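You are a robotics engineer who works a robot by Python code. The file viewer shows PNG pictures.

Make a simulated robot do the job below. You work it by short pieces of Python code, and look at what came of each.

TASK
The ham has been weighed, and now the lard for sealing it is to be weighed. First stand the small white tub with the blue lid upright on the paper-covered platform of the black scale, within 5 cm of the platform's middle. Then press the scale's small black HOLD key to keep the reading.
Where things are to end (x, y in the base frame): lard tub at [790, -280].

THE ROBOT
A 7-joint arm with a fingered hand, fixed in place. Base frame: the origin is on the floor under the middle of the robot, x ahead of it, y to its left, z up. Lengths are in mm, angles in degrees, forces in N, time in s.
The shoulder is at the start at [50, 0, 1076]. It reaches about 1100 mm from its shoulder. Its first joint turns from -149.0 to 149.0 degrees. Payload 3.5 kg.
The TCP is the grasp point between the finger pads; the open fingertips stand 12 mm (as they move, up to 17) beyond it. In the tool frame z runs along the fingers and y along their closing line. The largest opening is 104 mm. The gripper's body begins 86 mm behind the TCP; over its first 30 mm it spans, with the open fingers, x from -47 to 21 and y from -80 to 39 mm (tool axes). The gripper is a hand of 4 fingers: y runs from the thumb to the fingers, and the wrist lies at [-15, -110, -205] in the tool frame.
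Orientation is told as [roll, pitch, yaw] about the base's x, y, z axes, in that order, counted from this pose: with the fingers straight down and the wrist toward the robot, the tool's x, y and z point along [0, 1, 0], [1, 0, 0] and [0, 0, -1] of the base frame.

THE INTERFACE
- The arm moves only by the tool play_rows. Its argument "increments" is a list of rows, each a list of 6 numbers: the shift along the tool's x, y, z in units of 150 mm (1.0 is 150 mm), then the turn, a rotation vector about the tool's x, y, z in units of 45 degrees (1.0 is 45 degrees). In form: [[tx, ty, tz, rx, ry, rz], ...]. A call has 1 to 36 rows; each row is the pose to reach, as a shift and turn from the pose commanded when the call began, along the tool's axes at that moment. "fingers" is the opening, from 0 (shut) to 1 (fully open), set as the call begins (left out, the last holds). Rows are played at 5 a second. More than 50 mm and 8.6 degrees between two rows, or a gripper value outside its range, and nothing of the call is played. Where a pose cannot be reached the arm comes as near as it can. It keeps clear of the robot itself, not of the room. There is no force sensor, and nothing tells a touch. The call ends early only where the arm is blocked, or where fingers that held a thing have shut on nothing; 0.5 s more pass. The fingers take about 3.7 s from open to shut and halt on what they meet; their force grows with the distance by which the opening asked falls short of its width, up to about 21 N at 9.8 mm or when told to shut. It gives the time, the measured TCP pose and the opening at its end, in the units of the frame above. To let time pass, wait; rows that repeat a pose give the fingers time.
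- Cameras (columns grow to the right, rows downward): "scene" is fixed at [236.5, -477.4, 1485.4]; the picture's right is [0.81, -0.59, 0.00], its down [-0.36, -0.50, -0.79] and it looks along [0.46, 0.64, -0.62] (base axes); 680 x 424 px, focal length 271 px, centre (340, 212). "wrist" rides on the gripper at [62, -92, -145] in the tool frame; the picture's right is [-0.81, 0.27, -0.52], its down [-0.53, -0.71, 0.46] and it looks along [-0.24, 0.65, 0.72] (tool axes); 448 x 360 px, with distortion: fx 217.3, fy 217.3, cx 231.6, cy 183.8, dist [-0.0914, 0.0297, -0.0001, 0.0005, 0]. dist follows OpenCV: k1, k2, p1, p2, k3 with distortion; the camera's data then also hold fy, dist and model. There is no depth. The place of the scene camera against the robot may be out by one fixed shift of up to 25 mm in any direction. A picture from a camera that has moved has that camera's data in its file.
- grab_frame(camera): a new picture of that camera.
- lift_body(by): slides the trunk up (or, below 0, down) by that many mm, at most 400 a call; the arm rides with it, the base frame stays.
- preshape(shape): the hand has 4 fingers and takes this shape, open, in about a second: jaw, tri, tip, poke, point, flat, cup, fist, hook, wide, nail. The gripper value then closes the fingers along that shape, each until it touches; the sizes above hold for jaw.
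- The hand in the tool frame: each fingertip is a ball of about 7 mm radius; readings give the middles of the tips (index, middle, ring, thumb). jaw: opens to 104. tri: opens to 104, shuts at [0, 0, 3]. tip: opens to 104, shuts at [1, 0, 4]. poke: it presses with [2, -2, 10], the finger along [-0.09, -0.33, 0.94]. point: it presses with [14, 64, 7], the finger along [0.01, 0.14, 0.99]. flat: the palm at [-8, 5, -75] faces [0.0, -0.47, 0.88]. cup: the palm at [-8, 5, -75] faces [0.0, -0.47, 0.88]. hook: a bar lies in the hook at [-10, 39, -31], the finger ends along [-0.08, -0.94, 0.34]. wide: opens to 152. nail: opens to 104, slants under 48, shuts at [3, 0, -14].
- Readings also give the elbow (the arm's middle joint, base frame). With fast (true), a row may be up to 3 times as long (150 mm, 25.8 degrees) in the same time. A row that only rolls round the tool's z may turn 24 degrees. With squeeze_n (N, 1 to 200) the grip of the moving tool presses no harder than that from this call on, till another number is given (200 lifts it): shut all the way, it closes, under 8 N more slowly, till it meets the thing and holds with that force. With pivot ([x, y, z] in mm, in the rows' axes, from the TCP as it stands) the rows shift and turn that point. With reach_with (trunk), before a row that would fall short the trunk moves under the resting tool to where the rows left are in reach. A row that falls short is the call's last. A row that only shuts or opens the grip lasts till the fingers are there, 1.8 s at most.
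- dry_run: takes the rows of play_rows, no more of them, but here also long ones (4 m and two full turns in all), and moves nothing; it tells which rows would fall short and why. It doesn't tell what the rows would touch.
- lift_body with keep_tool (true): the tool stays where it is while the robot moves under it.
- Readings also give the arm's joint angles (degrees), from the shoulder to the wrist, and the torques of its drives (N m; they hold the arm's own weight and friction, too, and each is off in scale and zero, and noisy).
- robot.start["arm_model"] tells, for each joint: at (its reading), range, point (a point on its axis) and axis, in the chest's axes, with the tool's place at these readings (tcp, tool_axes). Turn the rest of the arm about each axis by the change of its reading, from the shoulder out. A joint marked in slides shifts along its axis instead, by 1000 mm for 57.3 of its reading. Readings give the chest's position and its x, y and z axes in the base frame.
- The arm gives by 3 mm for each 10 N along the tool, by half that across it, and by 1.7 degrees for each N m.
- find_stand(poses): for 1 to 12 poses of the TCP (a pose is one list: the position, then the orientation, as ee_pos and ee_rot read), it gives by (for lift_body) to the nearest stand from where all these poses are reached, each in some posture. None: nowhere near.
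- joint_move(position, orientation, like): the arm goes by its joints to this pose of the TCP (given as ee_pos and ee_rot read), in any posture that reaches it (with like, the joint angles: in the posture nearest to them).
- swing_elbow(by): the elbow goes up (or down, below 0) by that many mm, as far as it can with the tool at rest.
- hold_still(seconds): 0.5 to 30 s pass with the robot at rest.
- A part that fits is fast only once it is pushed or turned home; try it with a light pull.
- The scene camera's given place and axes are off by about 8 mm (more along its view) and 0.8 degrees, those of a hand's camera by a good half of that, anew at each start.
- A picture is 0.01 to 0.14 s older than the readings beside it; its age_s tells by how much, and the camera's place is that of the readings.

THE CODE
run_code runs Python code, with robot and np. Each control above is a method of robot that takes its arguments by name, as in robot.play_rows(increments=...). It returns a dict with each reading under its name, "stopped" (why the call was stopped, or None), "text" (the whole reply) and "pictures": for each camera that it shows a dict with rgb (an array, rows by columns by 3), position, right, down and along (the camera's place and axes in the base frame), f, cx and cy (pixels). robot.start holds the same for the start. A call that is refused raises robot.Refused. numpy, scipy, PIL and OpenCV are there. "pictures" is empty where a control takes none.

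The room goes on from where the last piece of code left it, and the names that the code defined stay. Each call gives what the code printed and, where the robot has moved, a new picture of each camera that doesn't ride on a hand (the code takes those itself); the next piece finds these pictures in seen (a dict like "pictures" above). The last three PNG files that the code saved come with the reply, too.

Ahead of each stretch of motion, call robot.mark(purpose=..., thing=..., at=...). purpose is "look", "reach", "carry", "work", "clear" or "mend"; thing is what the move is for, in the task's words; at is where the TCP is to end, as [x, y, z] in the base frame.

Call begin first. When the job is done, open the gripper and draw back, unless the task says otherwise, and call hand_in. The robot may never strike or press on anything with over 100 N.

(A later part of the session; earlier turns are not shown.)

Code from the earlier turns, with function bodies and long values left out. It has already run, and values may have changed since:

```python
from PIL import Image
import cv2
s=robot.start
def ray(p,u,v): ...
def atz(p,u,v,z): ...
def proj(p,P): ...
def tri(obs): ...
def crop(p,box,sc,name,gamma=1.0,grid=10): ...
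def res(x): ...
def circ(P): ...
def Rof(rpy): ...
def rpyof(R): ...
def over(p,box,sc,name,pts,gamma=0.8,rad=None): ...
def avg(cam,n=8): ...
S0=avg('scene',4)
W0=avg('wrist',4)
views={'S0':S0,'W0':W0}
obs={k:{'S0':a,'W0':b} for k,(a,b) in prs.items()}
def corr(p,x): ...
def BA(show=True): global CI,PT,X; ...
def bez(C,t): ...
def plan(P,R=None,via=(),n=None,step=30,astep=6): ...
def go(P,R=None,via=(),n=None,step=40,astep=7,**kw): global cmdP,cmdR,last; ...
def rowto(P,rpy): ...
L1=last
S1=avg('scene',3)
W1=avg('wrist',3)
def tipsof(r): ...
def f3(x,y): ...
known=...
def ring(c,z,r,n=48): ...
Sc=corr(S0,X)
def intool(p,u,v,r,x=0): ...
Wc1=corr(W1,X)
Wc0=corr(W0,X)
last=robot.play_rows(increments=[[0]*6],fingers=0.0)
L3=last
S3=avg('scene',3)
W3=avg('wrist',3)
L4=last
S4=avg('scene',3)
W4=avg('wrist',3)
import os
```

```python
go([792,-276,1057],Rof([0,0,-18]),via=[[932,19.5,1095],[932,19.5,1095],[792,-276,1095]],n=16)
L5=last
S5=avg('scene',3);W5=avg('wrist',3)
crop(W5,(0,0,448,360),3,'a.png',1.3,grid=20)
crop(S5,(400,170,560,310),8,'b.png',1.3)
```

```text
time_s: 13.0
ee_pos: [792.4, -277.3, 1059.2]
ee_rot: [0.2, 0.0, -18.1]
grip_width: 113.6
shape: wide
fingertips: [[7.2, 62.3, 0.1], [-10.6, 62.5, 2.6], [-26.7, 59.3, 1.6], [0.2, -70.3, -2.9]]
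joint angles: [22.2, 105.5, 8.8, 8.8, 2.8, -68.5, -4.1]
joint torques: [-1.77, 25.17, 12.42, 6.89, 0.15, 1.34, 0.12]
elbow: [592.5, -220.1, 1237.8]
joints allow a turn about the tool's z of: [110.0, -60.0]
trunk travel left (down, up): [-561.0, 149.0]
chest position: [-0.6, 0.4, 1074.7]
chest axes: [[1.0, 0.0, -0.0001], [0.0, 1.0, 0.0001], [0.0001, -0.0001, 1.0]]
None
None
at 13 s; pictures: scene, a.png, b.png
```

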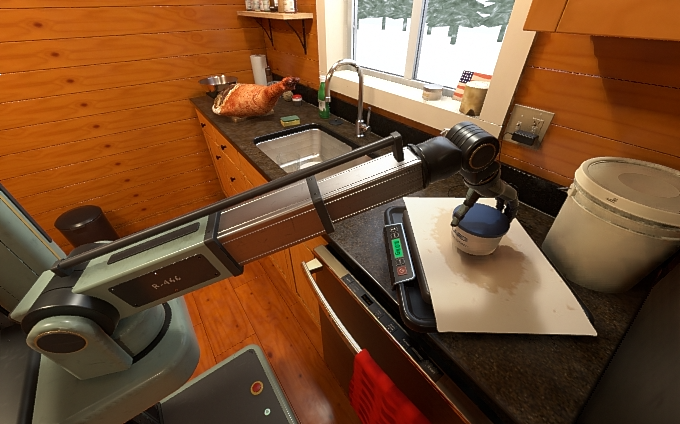

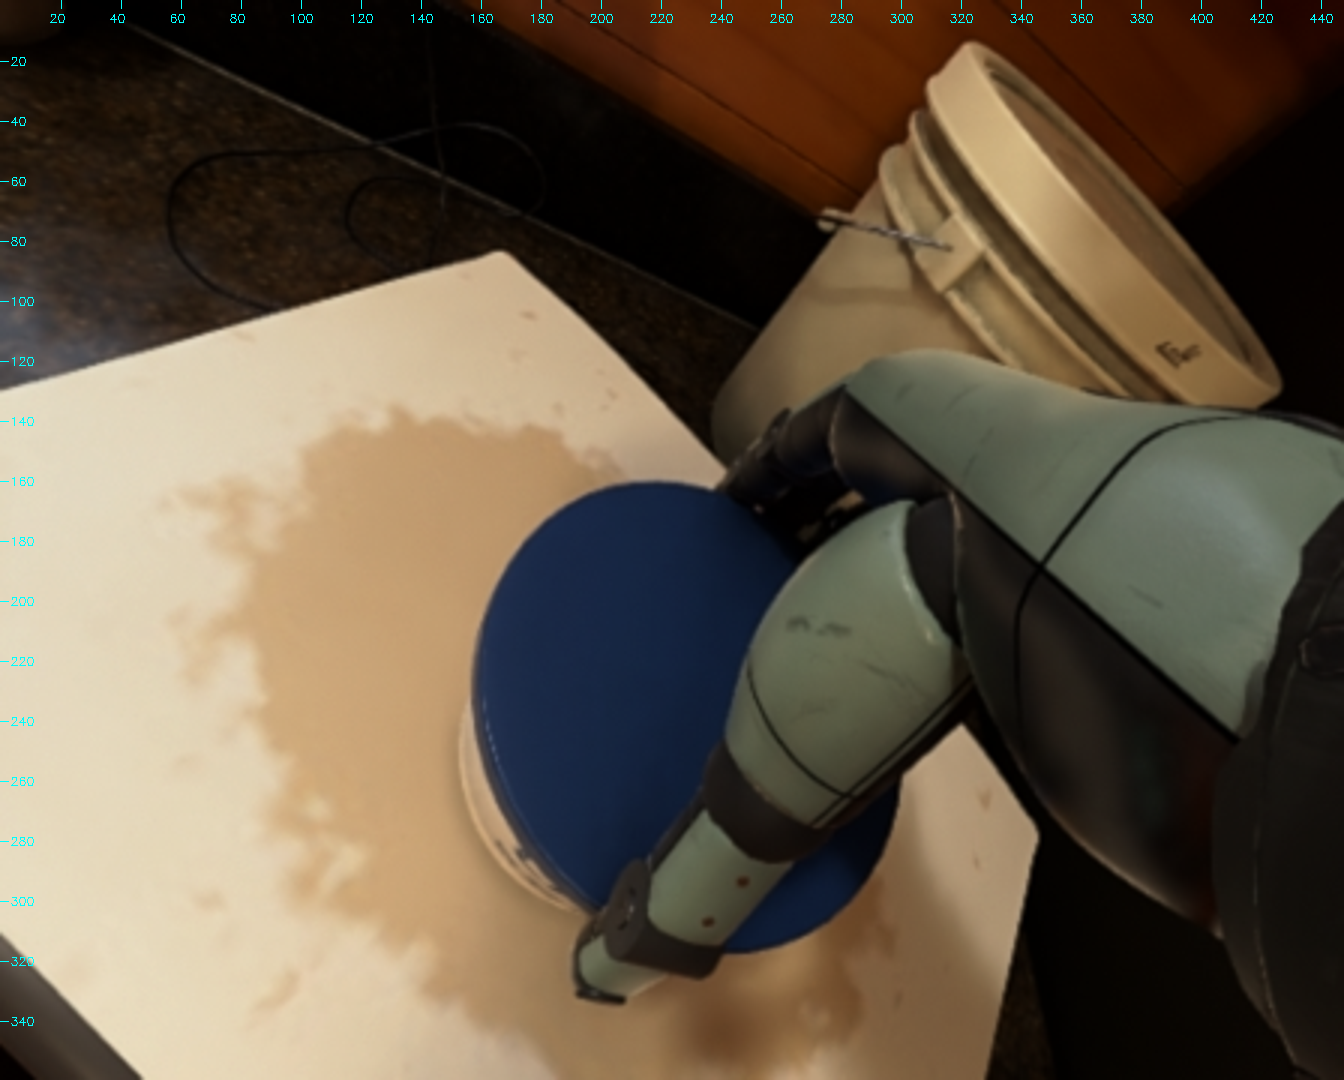

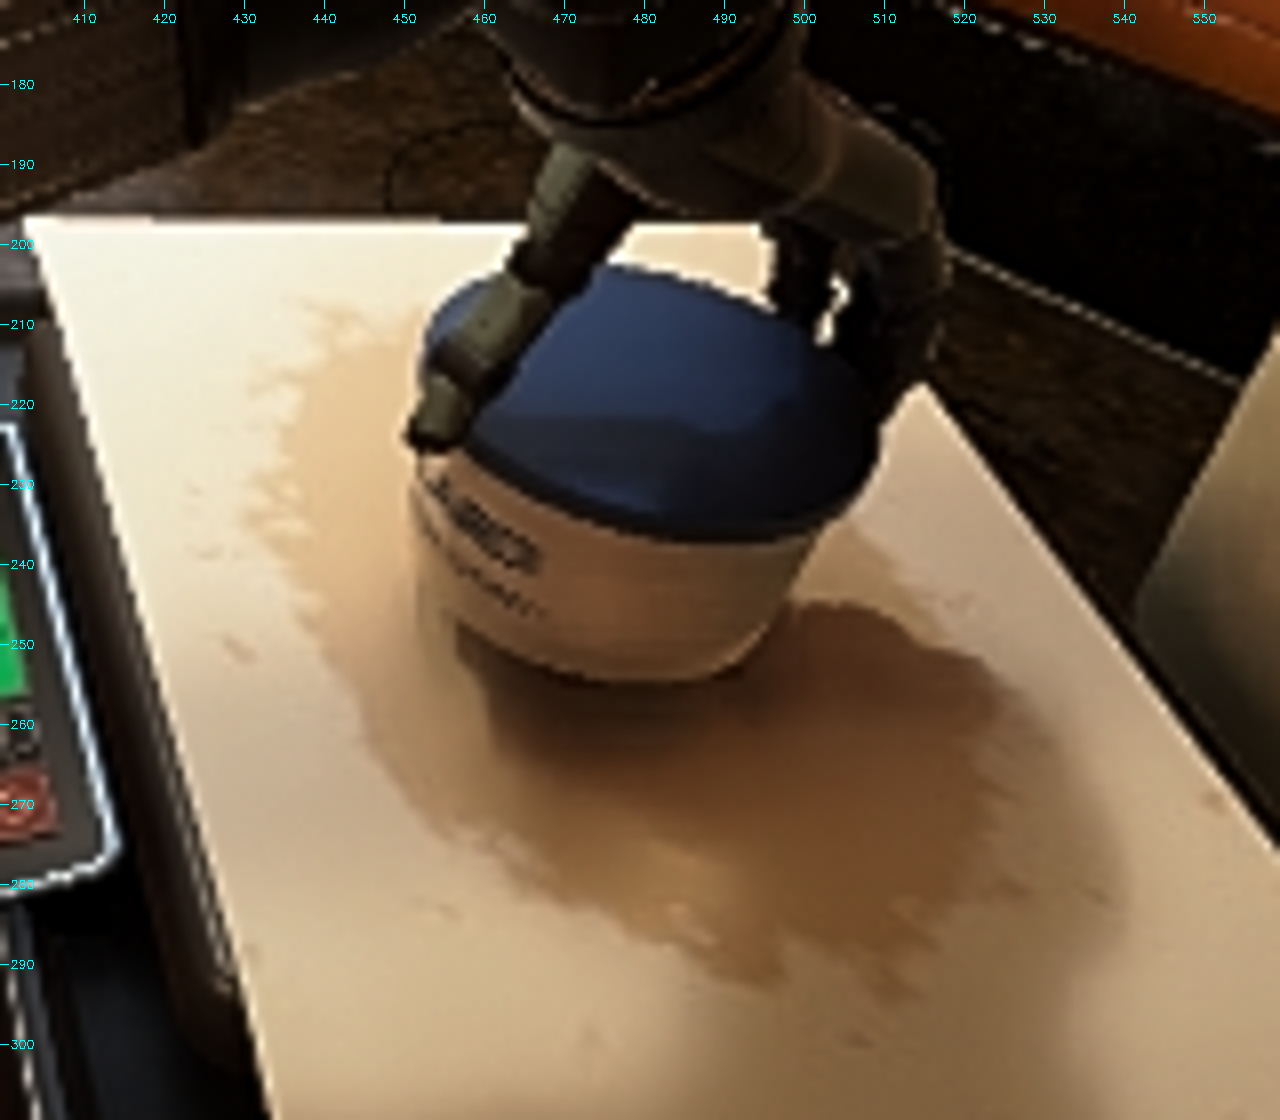

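```python
views['W5']=W5
obs['st1']={'S0':(429.3,250.7),'W0':(338.5,285.5),'W5':f3(280,992)}
obs['st2']={'S0':(425,238.6),'W5':f3(208,900),'W0':(327.7,267.3)}
obs['st3']={'S0':(554,310.4),'W5':f3(978,861)}
obs['st4']={'S0':(506.5,299.5),'W5':f3(898,998)}
obs['pB']={'S0':(498.5,197.5),'W5':f3(502,251)}
obs['pC']={'S0':(596.8,335),'W5':f3(1040,835)}
BA()
c=np.array(L5['ee_pos'])+Rof(L5['ee_rot'])@[-4.5,-3,-7]
print(c)
pts=ring(c,c[2],61.7)+ring(c,c[2]-71,50)
over(corr(W5,X),(140,140,310,340),6,'a.png',pts)
over(corr(S5,X),(440,190,520,270),14,'b.png',pts)
```

```text
cam [ 8.320e+00 -1.652e+01  1.844e+01 -2.260e+00  1.000e-02  1.300e-01
  7.000e+00  6.360e+00  2.232e+01  1.230e+00 -8.000e-01 -5.600e-01] [3.11 2.49 2.18 0.16 0.22 0.12 0.66 0.66 1.26 0.1  0.1  0.14] cost 852.8953598445293
power [ 619.3 -219.5  958.3] [1.2 1.3 1.9]
k3 [ 635.5 -198.2  958. ] [1.2 1.2 1.9]
k2 [ 689.2 -123.9  958.1] [1.3 1.2 1.8]
k1 [ 702.7 -105.8  957.5] [1.3 1.1 1.7]
d_fl [ 672.7 -128.   954.6] [1.3 1.2 1.8]
d_bl [ 689.4 -140.9  960.6] [1.3 1.2 1.8]
d_br [ 652.5 -193.   960.4] [1.2 1.2 1.9]
d_fr [ 635.7 -180.5  954.7] [1.2 1.2 1.8]
speck [748.2  40.9 910.1] [1.7 1.1 2.1]
wc [1206.1  -76.5 1040.2] [3.4 1.4 2. ]
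wi [1190.3    1.4 1127.5] [2.9 1.  1.2]
otr [1220.5 -195.1 1197.2] [2.9 1.5 1.6]
otl [1203.2  -88.5 1196.8] [2.2 1.3 1.1]
scr1 [1205.2 -120.8 1169. ] [2.1 1.3 1.2]
scr2 [1217.9 -162.8 1187.5] [3.  1.5 1.5]
notch [1197.7   42.  1150.2] [3.  0.9 1.1]
st1 [ 722.2 -215.8  968.3] [1.  0.7 1.8]
st2 [ 742.4 -191.2  969.4] [1.  0.7 1.7]
st3 [ 780.4 -483.3  975.6] [1.1 1.5 1.9]
st4 [ 725.9 -414.4  981.4] [1.  1.3 1.9]
pB [1052.1 -209.2  967.4] [5.5 1.  3.8]
pC [ 801.1 -555.8  964.7] [1.2 1.7 2. ]
lid [941.2  11.5 981.1  59.7] [1.1 0.7 1.3 0.4]
big prior [ 0.6 -1.3  1.2 -4.5  0.   0.3  2.8  2.5  6.4  4.1 -2.7 -1.9]
big wiW0 [5.5 6.4]
big wiW1 [-2.8 -3.1]
big otlW0 [4.2 6.6]
big otlW1 [-1.7 -3.4]
big scr1S0 [-0.5  2.4]
big scr1W0 [3.3 5.9]
big scr1W1 [-1.  -3.7]
big notchW0 [5.1 5.9]
big notchW1 [-3.  -2.3]
big st1S0 [ 0.7 -8.2]
big st1W0 [-11.6 -18.7]
big st1W5 [6.  8.2]
big st2S0 [ 5.2 -1.8]
big st2W5 [0.9 4.2]
big st2W0 [-3.7 -9.3]
big st4S0 [ 2.5 -1.1]
big pBS0 [-2.8  4.4]
big pBW5 [ 1.4 -2.4]
big pCS0 [-2.1  1.9]
big knownS0 [-5.8  2. ]
big knownS0 [-4.5  0.2]
big knownS0 [-4.2  0.6]
big knownS0 [-3.7  0.9]
big lidS0 [-2.4 -2.4 -1.5 -0.8 -0.3  0.5  1.1  1.7  2.4  2.   1.3  0.5 -0.4 -1.3]
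big lidW0 [-4.9 -5.5 -6.6 -7.2 -6.8 -5.1 -3.4 -2.2 -1.5]
big lidW1 [ 1.4  2.1  2.2  2.   1.6  1.4  0.7  0.2  0.1 -0.4 -0.3 -0.4 -1.  -1.1
  2.8  1.7  0.3]
[ 788.14282615 -280.66849088 1066.18424942]
at 13 s; pictures: a.png, b.png
```

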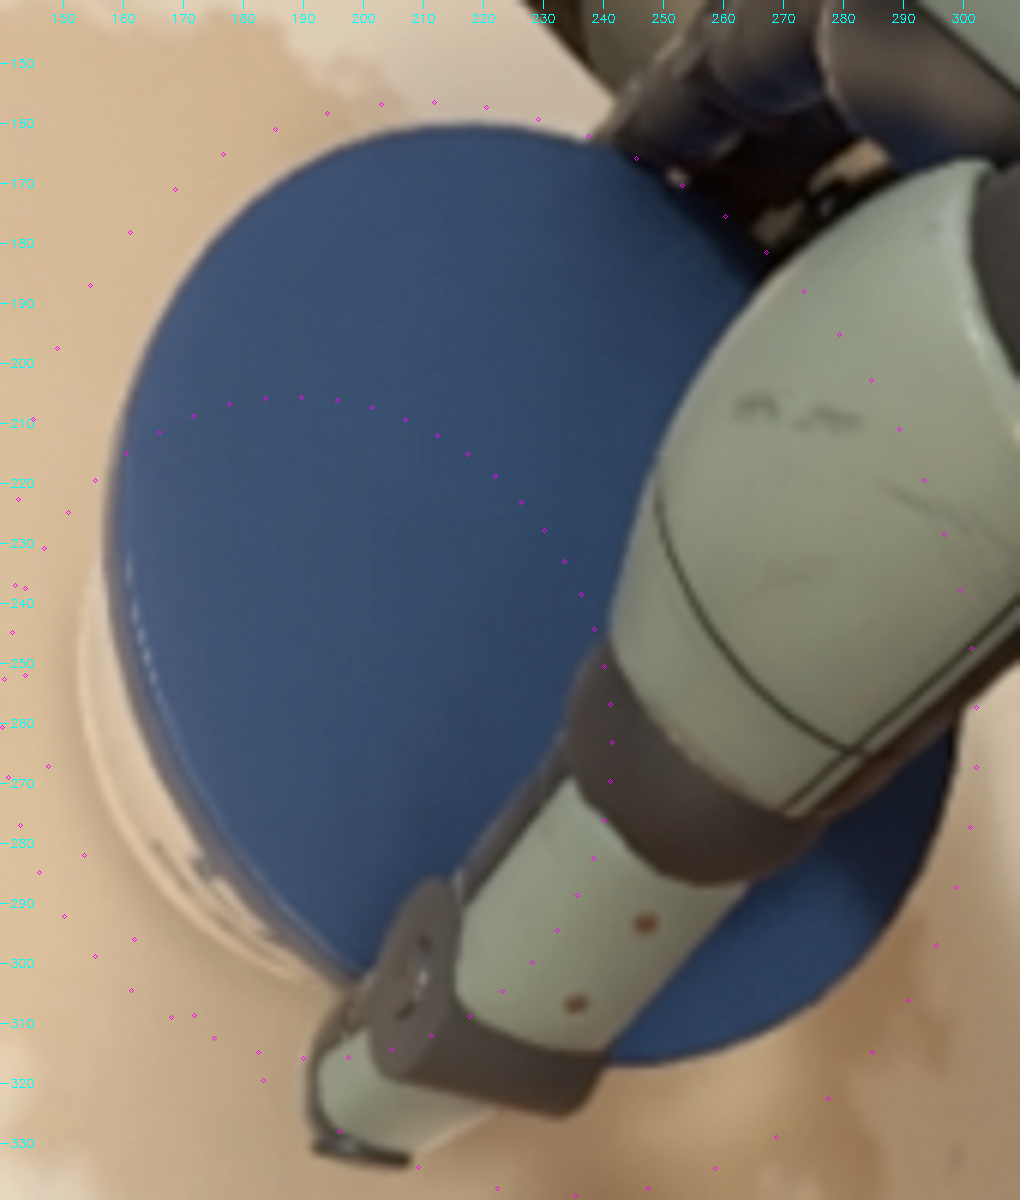

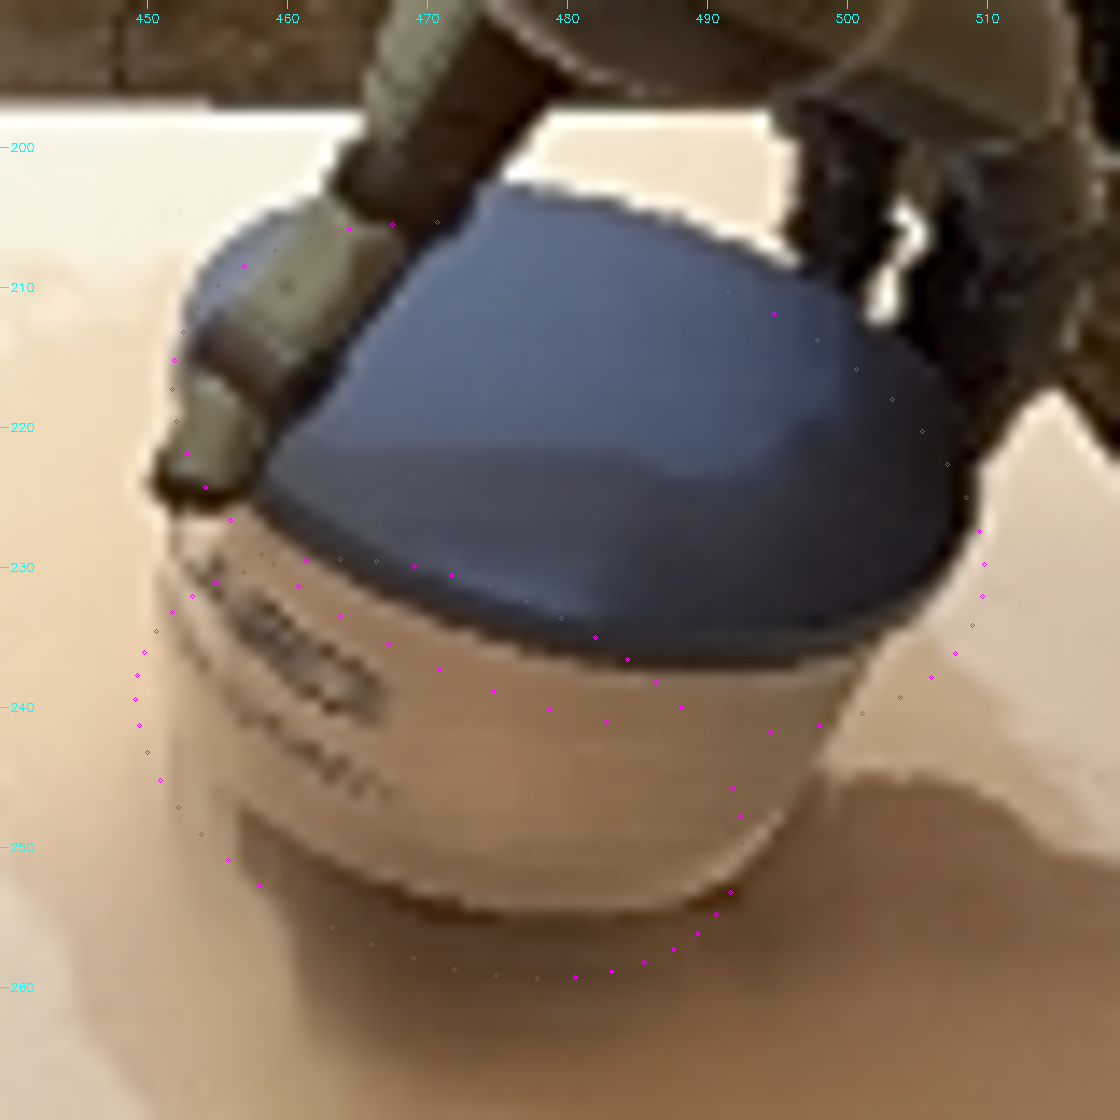

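```python
new={k:obs.pop(k) for k in ['st1','st2','st3','st4','pB','pC']}
import io,contextlib
with contextlib.redirect_stdout(io.StringIO()): BA()
for k,o in new.items(): print(k,tri([(corr(views[v],X),*uv) for v,uv in o.items()]),[atz(corr(views[v],X),*uv,979).round(0) for v,uv in o.items()])
def rect(p,O,U,V,w,h):
    g=np.array(O,float)+np.arange(w)[None,:,None]*np.array(U)+np.arange(h)[:,None,None]*np.array(V)
    m=proj(p,g).astype(np.float32)
    return cv2.remap(p['rgb'],m[...,0],m[...,1],cv2.INTER_CUBIC)
ims=[rect(corr(v,X),[1000,0,979],[0,-1,0],[-1,0,0],560,450) for v in (S0,W0,W5,S5)]
a=np.vstack([np.hstack(ims[:2]),np.hstack(ims[2:])])
Image.fromarray((255*(a/255.)**1.8).astype(np.uint8)).save('a.png')
print({k:v for k,v in W5.items() if k!='rgb'})
over(corr(W5,X),(140,140,310,340),6,'b.png',pts)
over(corr(S5,X),(440,190,520,270),14,'c.png',pts)
```

```text
st1 (array([ 702.3, -222.4,  972.1]), [11.2, 19.4, 25.9]) [array([ 689., -238.,  979.]), array([ 690., -235.,  979.]), array([ 718., -201.,  979.])]
st2 (array([ 725.6, -192.6,  974.7]), [7.9, 18.5, 13.5]) [array([ 714., -203.,  979.]), array([ 738., -179.,  979.]), array([ 716., -201.,  979.])]
st3 (array([ 767.4, -493.9,  973. ]), [0.8, 0.8]) [array([ 762., -494.,  979.]), array([ 766., -485.,  979.])]
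st4 (array([ 711.8, -423.6,  975.2]), [0.8, 0.8]) [array([ 709., -425.,  979.]), array([ 712., -419.,  979.])]
pB (array([1064.4, -209. ,  963.3]), [2.4, 2.4]) [array([1044., -217.,  979.]), array([1038., -207.,  979.])]
pC (array([ 785.2, -565.6,  965.2]), [1.0, 1.0]) [array([ 772., -564.,  979.]), array([ 781., -542.,  979.])]
{'position': array([ 727. , -189.2, 1202.2]), 'right': array([ 0.0081, -0.8568,  0.5155]), 'down': array([-0.8436, -0.2827, -0.4566]), 'along': array([ 0.537 , -0.4312, -0.725 ]), 'f': 217.3, 'cx': 231.6, 'cy': 183.8, 'fy': 217.3, 'dist': array([-0.0914,  0.0297, -0.0001,  0.0005,  0.    ]), 'model': 'radial', 'age_s': 0.054}
at 13 s; pictures: a.png, b.png, c.png
```

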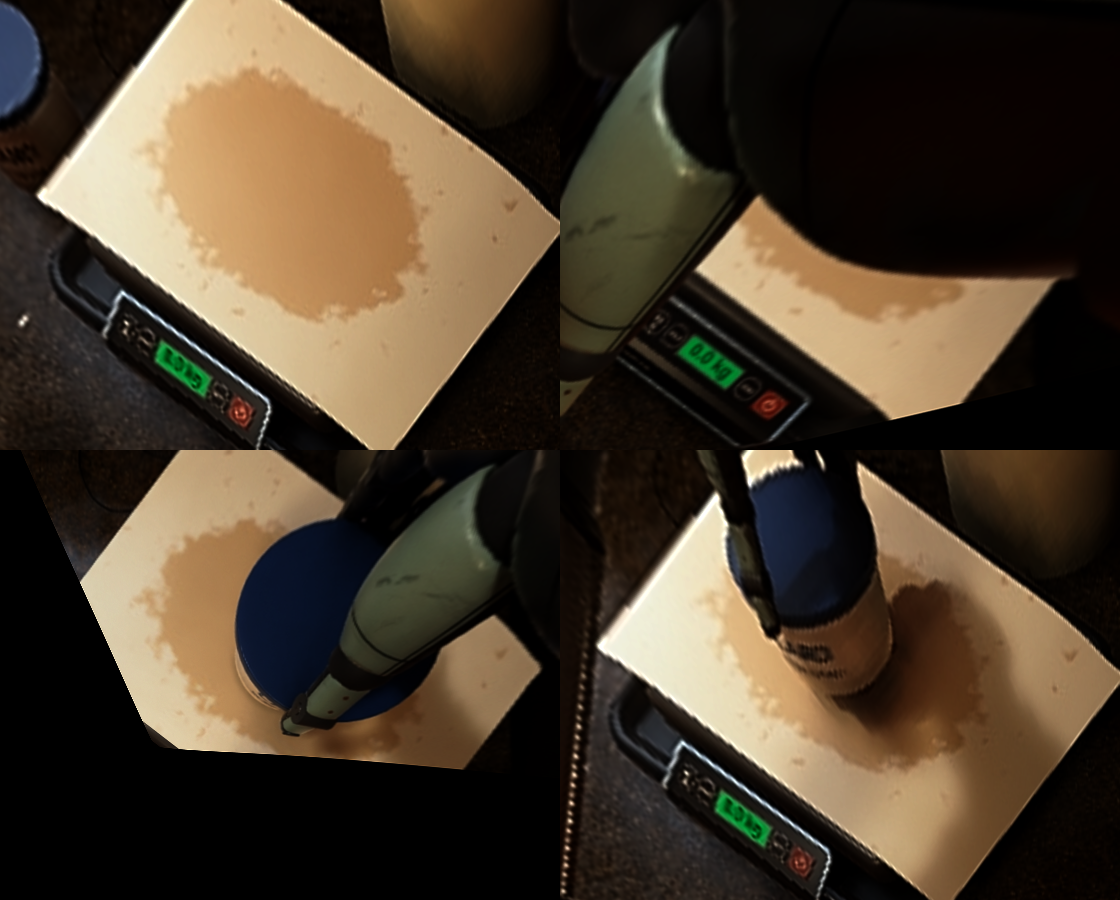

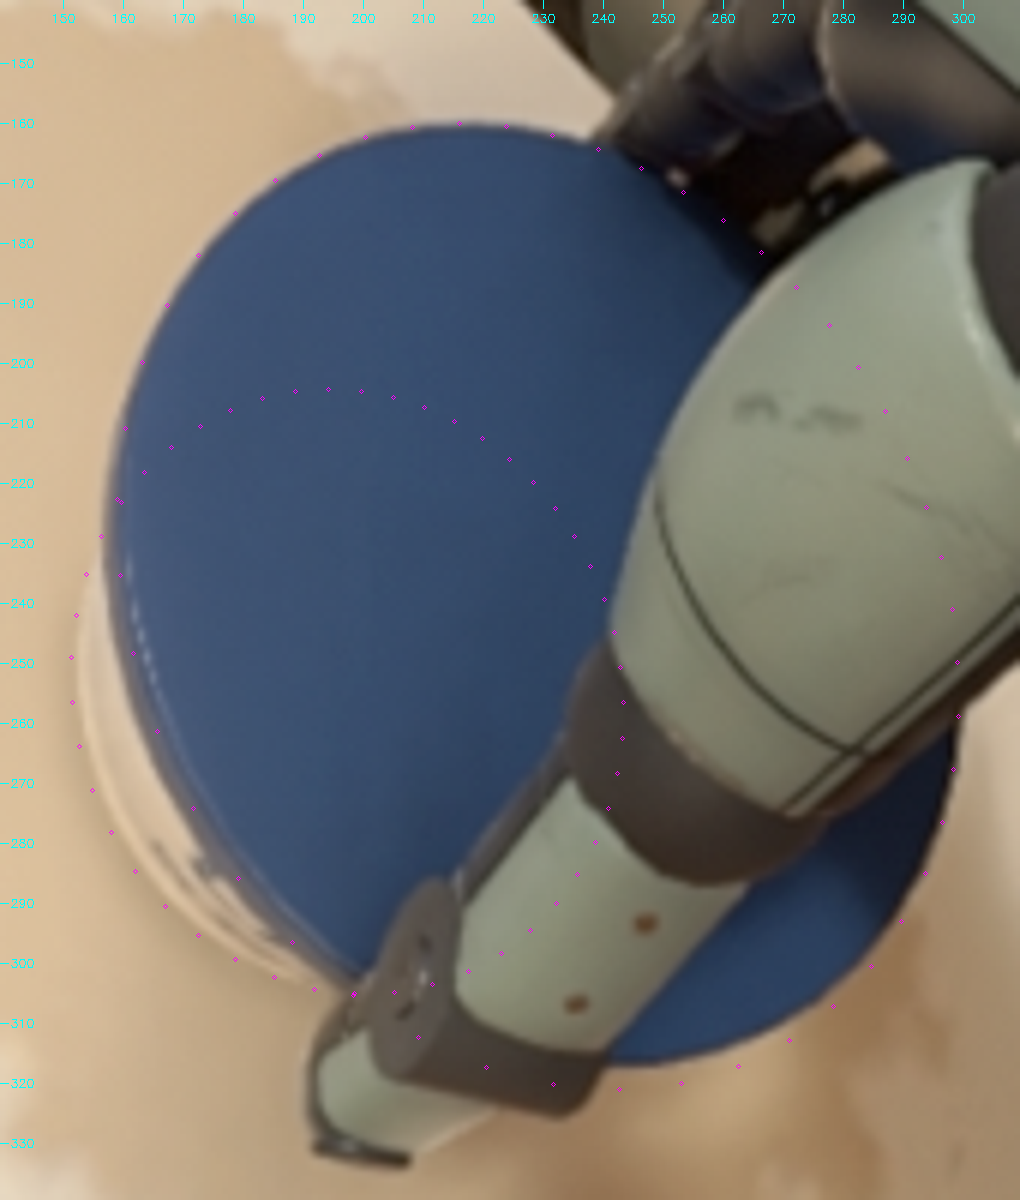

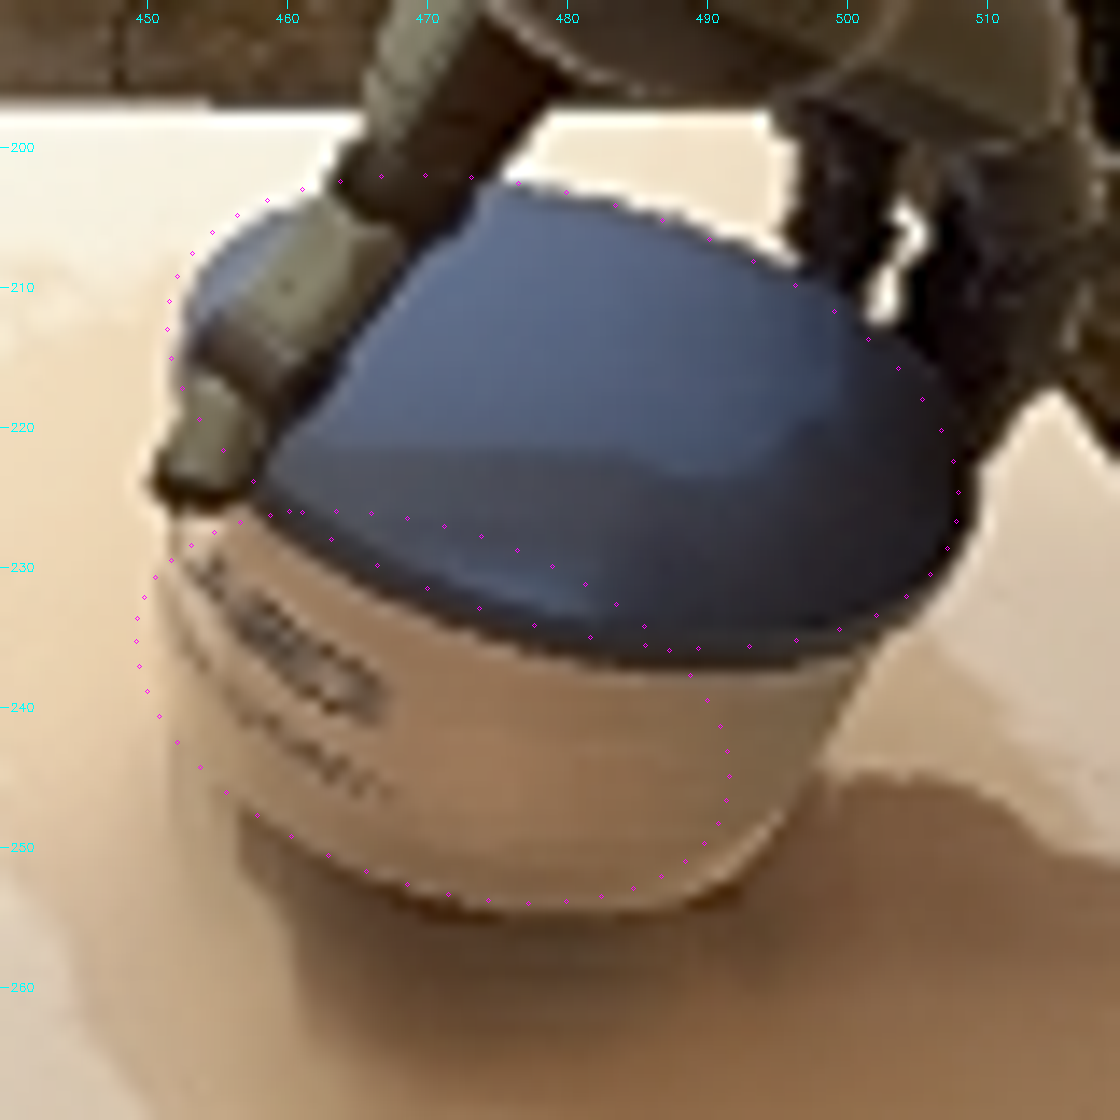

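```python
new['st1'].pop('W5');new['st2']['W5']=f3(280,992);obs.update(new)
known.append(('S0',tipsof(L5)[3],(454,222.6),.7))
BA()
go([793,-276,1039.5],n=4)
L6=last
S6=avg('scene',3);W6=avg('wrist',3)
Image.fromarray(np.hstack([crop(W5,(140,140,310,340),4,'a.png',0.9),crop(W6,(140,140,310,340),4,'a.png',0.9)])).save('a.png')
crop(S6,(380,190,530,290),8,'b.png',0.9)
```

```text
cam [ 5.140e+00  1.359e+01 -9.000e-01 -5.200e-01 -3.300e-01  2.100e-01
  1.720e+00  1.990e+00  5.970e+00  1.000e-02  1.300e-01  6.700e-01] [2.8  2.45 2.04 0.16 0.19 0.12 0.71 0.69 1.25 0.09 0.1  0.14] cost 18.90769057317682
power [ 601.1 -229.4  958.5] [1.2 1.3 1.8]
k3 [ 618.3 -207.5  958. ] [1.2 1.2 1.7]
k2 [ 675.6 -130.9  958.4] [1.3 1.2 1.6]
k1 [ 689.8 -112.3  958. ] [1.3 1.2 1.6]
d_fl [ 658.8 -135.1  954.5] [1.2 1.2 1.7]
d_bl [ 675.2 -148.6  961. ] [1.3 1.2 1.6]
d_br [ 635.9 -202.2  960.7] [1.2 1.2 1.7]
d_fr [ 619.2 -189.2  954.4] [1.2 1.2 1.7]
speck [738.7  39.3 912.7] [1.7 1.2 2. ]
wc [1184.2  -88.3 1052.4] [3.2 1.4 1.9]
wi [1183.6   -3.5 1136.8] [2.8 1.1 1.2]
otr [1199.9 -209.4 1206.9] [2.8 1.5 1.5]
otl [1196.8  -96.2 1207.3] [2.1 1.3 1.1]
scr1 [1197.6 -129.6 1178.8] [2.  1.3 1.1]
scr2 [1198.2 -176.8 1197.3] [2.8 1.5 1.5]
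notch [1189.4   38.  1160.1] [2.9 1.  1.1]
st1 [ 690.5 -236.   975.2] [1.3 1.2 1.7]
st2 [ 717.8 -200.8  974.8] [1.  0.7 1.6]
st3 [ 767.2 -493.1  970.6] [1.1 1.3 1.8]
st4 [ 711.6 -422.9  973. ] [1.  1.2 1.7]
pB [1065.3 -208.3  961.7] [5.  1.  3.5]
pC [ 785.  -564.7  962.4] [1.2 1.5 1.9]
lid [932.3  14.8 986.1  61.7] [1.  0.7 1.2 0.4]
big prior [ 0.4  1.  -0.1 -1.  -0.7  0.4  0.7  0.8  1.7  0.   0.4  2.2]
time_s: 14.2
ee_pos: [792.4, -277.4, 1042.9]
ee_rot: [0.2, 0.0, -18.1]
grip_width: 113.4
shape: wide
fingertips: [[7.1, 63.2, 0.1], [-10.6, 62.5, 2.6], [-26.2, 60.5, -0.5], [0.2, -70.3, -2.9]]
joint angles: [22.1, 104.2, 8.7, 8.7, 2.8, -67.3, -4.2]
joint torques: [-1.78, 21.75, 9.12, 3.99, 0.3, 0.49, 0.03]
elbow: [593.5, -221.3, 1225.4]
joints allow a turn about the tool's z of: [110.0, -60.0]
trunk travel left (down, up): [-561.0, 149.0]
chest position: [-0.3, -0.5, 1075.4]
chest axes: [[1.0, 0.0, 0.0002], [0.0, 1.0, 0.0001], [-0.0002, -0.0001, 1.0]]
None
None
at 14 s; pictures: scene, a.png, b.png
```

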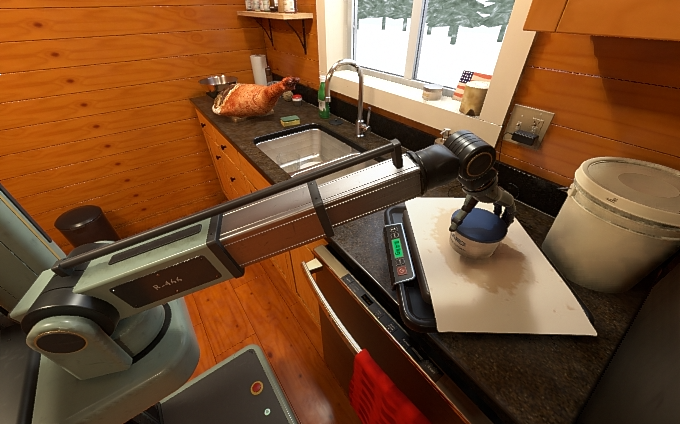

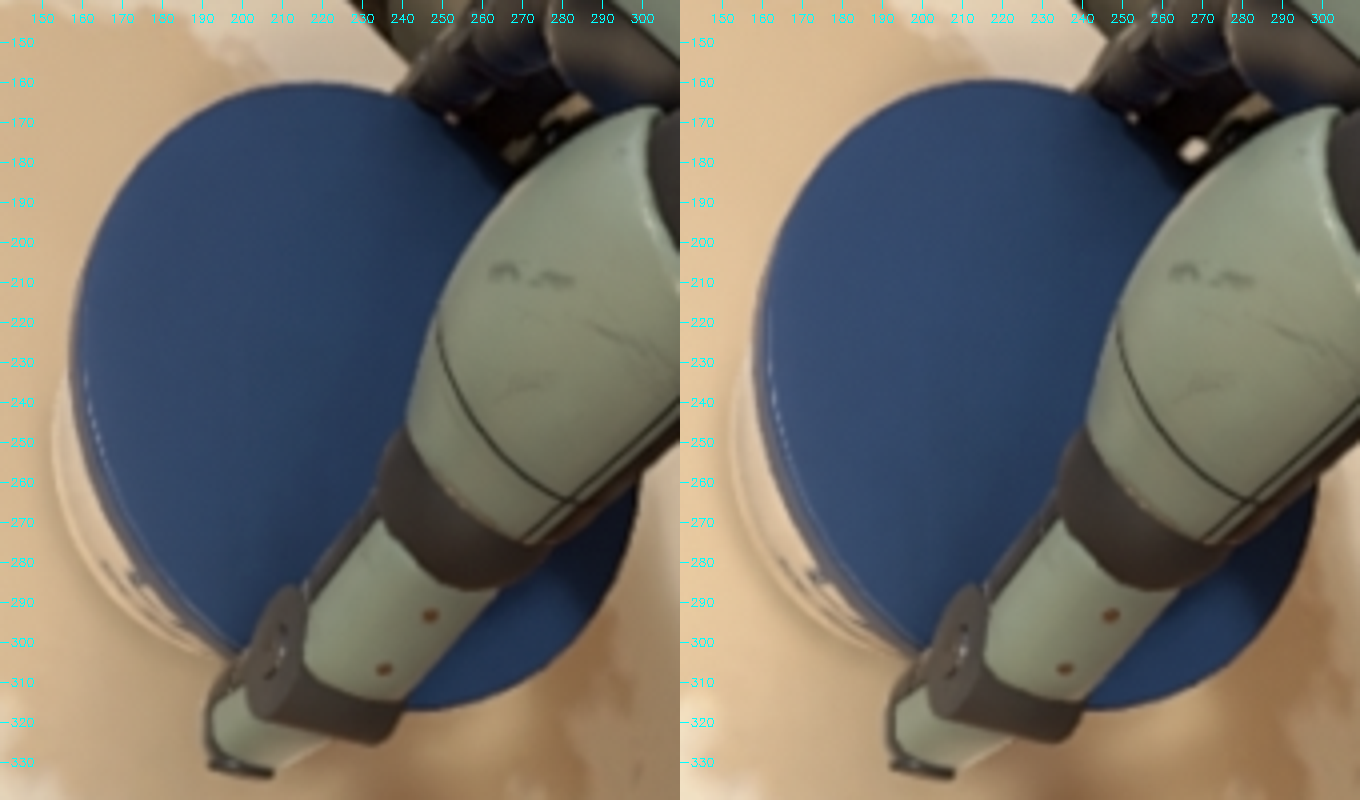

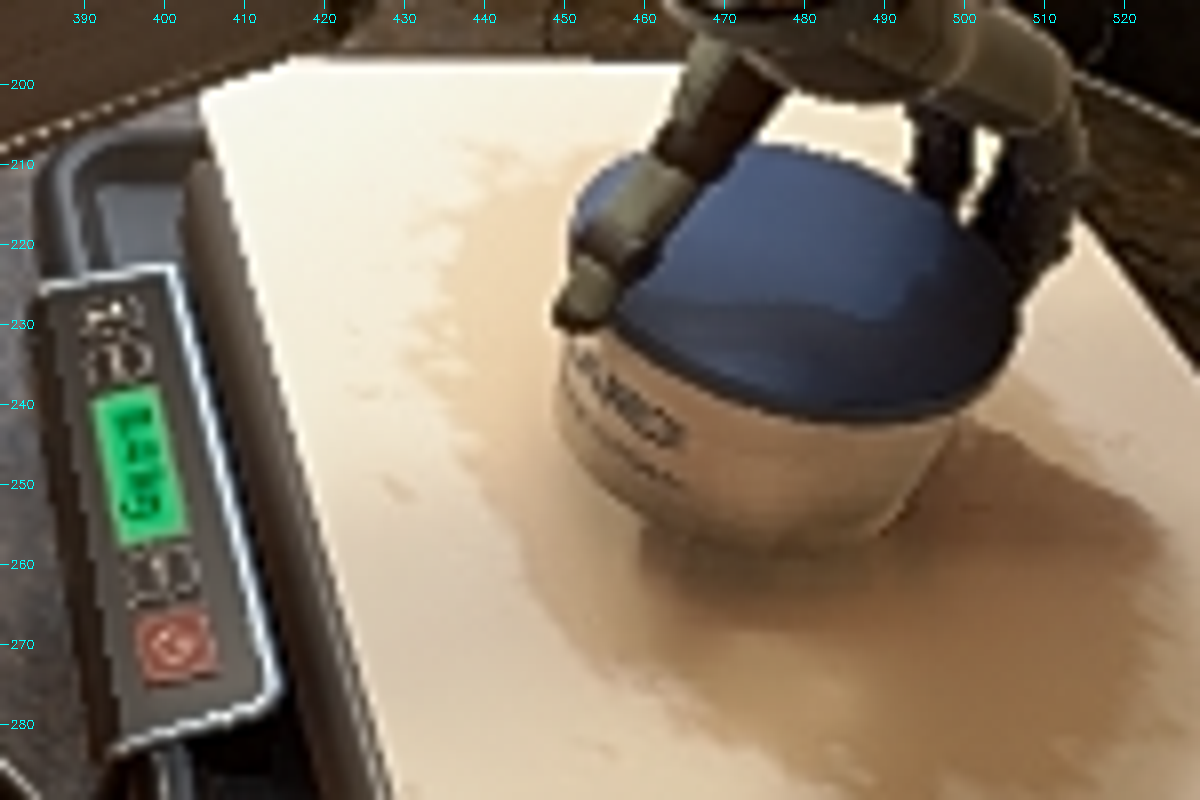

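```python
def panel():
    U=PT['power']-PT['k1'];U[2]=0;U/=np.linalg.norm(U)
    V=PT['d_fl']+PT['d_fr']-PT['d_bl']-PT['d_br'];V-=U*(V@U);V/=np.linalg.norm(V)
    return U,V,np.cross(V,U)
U,V,N=panel();print(U,V,N)
def prect(p,s_=7): return rect(corr(p,X),PT['k2']-45*U-22*V,U/s_,V/s_,190*s_,44*s_)
a=np.vstack([prect(v) for v in (W0,S0,S6)])
Image.fromarray(np.clip(a*1.5,0,255).astype(np.uint8)).save('a.png')
Rk=Rof([0,0,-37])
print(robot.dry_run(increments=plan([612,-100,1015],Rk,via=[[793,-276,1105],[740,-225,1110],[620,-108,1085]],step=45))['text'])
```

```text
[-0.60387315 -0.79708043  0.        ] [-0.76292005  0.57799303 -0.28961535] [-0.23084672  0.17489093  0.95714312]
every row is in reach
fingertips at the last pose, as now bent (base frame): [[666.0, -133.0, 1016.0], [655.0, -145.0, 1014.0], [643.0, -157.0, 1016.0], [556.0, -57.0, 1019.0]]
at 14 s; pictures: scene, a.png
```

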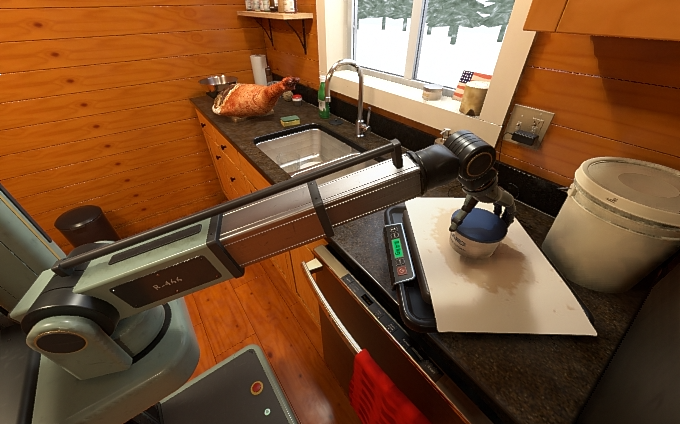

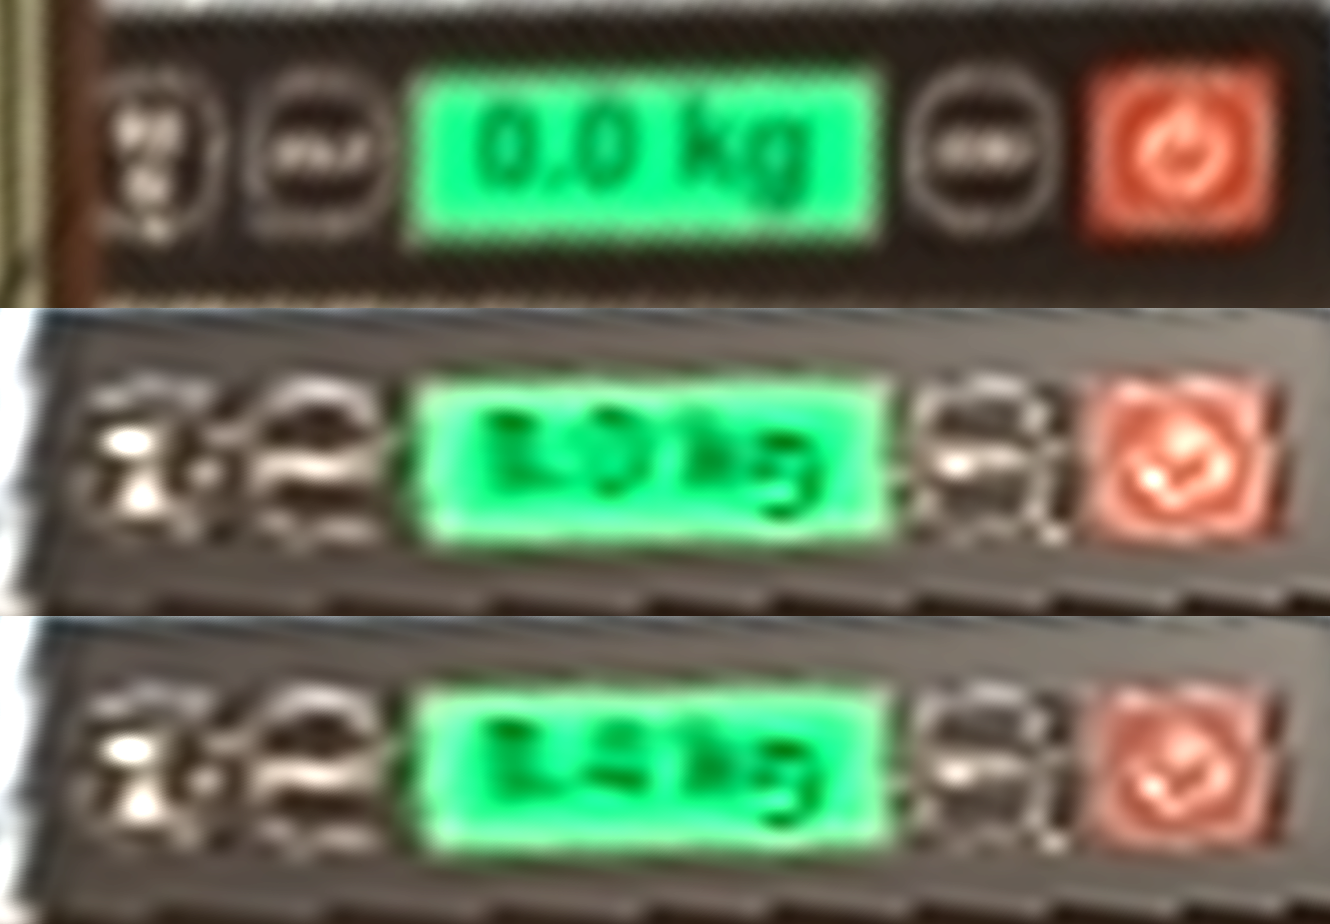

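```python
robot.mark(purpose='clear',thing='small white tub with the blue lid',at=[793,-276,1040])
last=robot.play_rows(increments=[[0]*6],fingers=1.0);print(last['grip_width'],last['ee_pos'],last['stopped'])
if last['grip_width']>140:
    robot.mark(purpose='reach',thing="scale's HOLD key",at=[612,-100,1012])
    go([612,-100,1010],Rk,via=[[793,-276,1110],[770,-255,1110],[620,-108,1085]],step=45)
    L7=last;W7=avg('wrist',4)
    last=robot.preshape(shape='point');print(last['text']);L8=last
    S8=avg('scene',3);W8=avg('wrist',6)
    crop(W8,(0,0,448,360),3,'a.png',0.8,grid=20)
    a=np.vstack([prect(v) for v in (W7,W8)])
    Image.fromarray(np.clip(a*1.5,0,255).astype(np.uint8)).save('b.png')
    over(corr(S8,X),(320,150,530,290),6,'c.png',tipsof(L8),0.7,rad=7)
```

```text
151.2 [791.9, -277.3, 1041.4] None
time_s: 18.6
ee_pos: [611.1, -100.0, 1011.5]
ee_rot: [0.2, -0.2, -36.9]
grip_width: 151.3
shape: wide
fingertips: [[6.7, 83.0, -13.8], [-10.4, 83.6, -12.8], [-26.9, 83.7, -17.6], [0.0, -83.9, -15.2]]
joint angles: [5.6, 106.8, 2.5, 2.5, -18.9, -74.7, 31.2]
joint torques: [-1.98, 15.27, 10.98, 5.38, -0.4, 0.55, 0.12]
elbow: [418.7, -37.7, 1187.6]
joints allow a turn about the tool's z of: [70.0, -90.0]
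trunk travel left (down, up): [-561.0, 149.0]
chest position: [-0.6, -0.1, 1075.3]
chest axes: [[1.0, 0.0, 0.0004], [0.0, 1.0, -0.0003], [-0.0004, 0.0003, 1.0]]
None
time_s: 20.2
ee_pos: [610.7, -99.7, 1011.8]
ee_rot: [0.1, 0.0, -36.9]
grip_width: 0.0
shape: point
fingertips: [[14.1, 66.9, -2.0], [-9.1, -7.2, -51.1], [-24.5, -11.6, -56.8], [19.1, 35.0, -28.0]]
joint angles: [5.6, 106.8, 2.5, 2.5, -18.9, -74.7, 31.1]
joint torques: [-1.64, 14.55, 11.66, 6.06, -0.23, 0.67, 0.08]
elbow: [418.4, -34.7, 1189.8]
trunk travel left (down, up): [-561.0, 149.0]
chest position: [-0.6, -0.1, 1075.3]
chest axes: [[1.0, 0.0, 0.0005], [0.0, 1.0, -0.0003], [-0.0005, 0.0003, 1.0]]
None
None
at 20 s; pictures: scene, a.png, b.png, c.png
```

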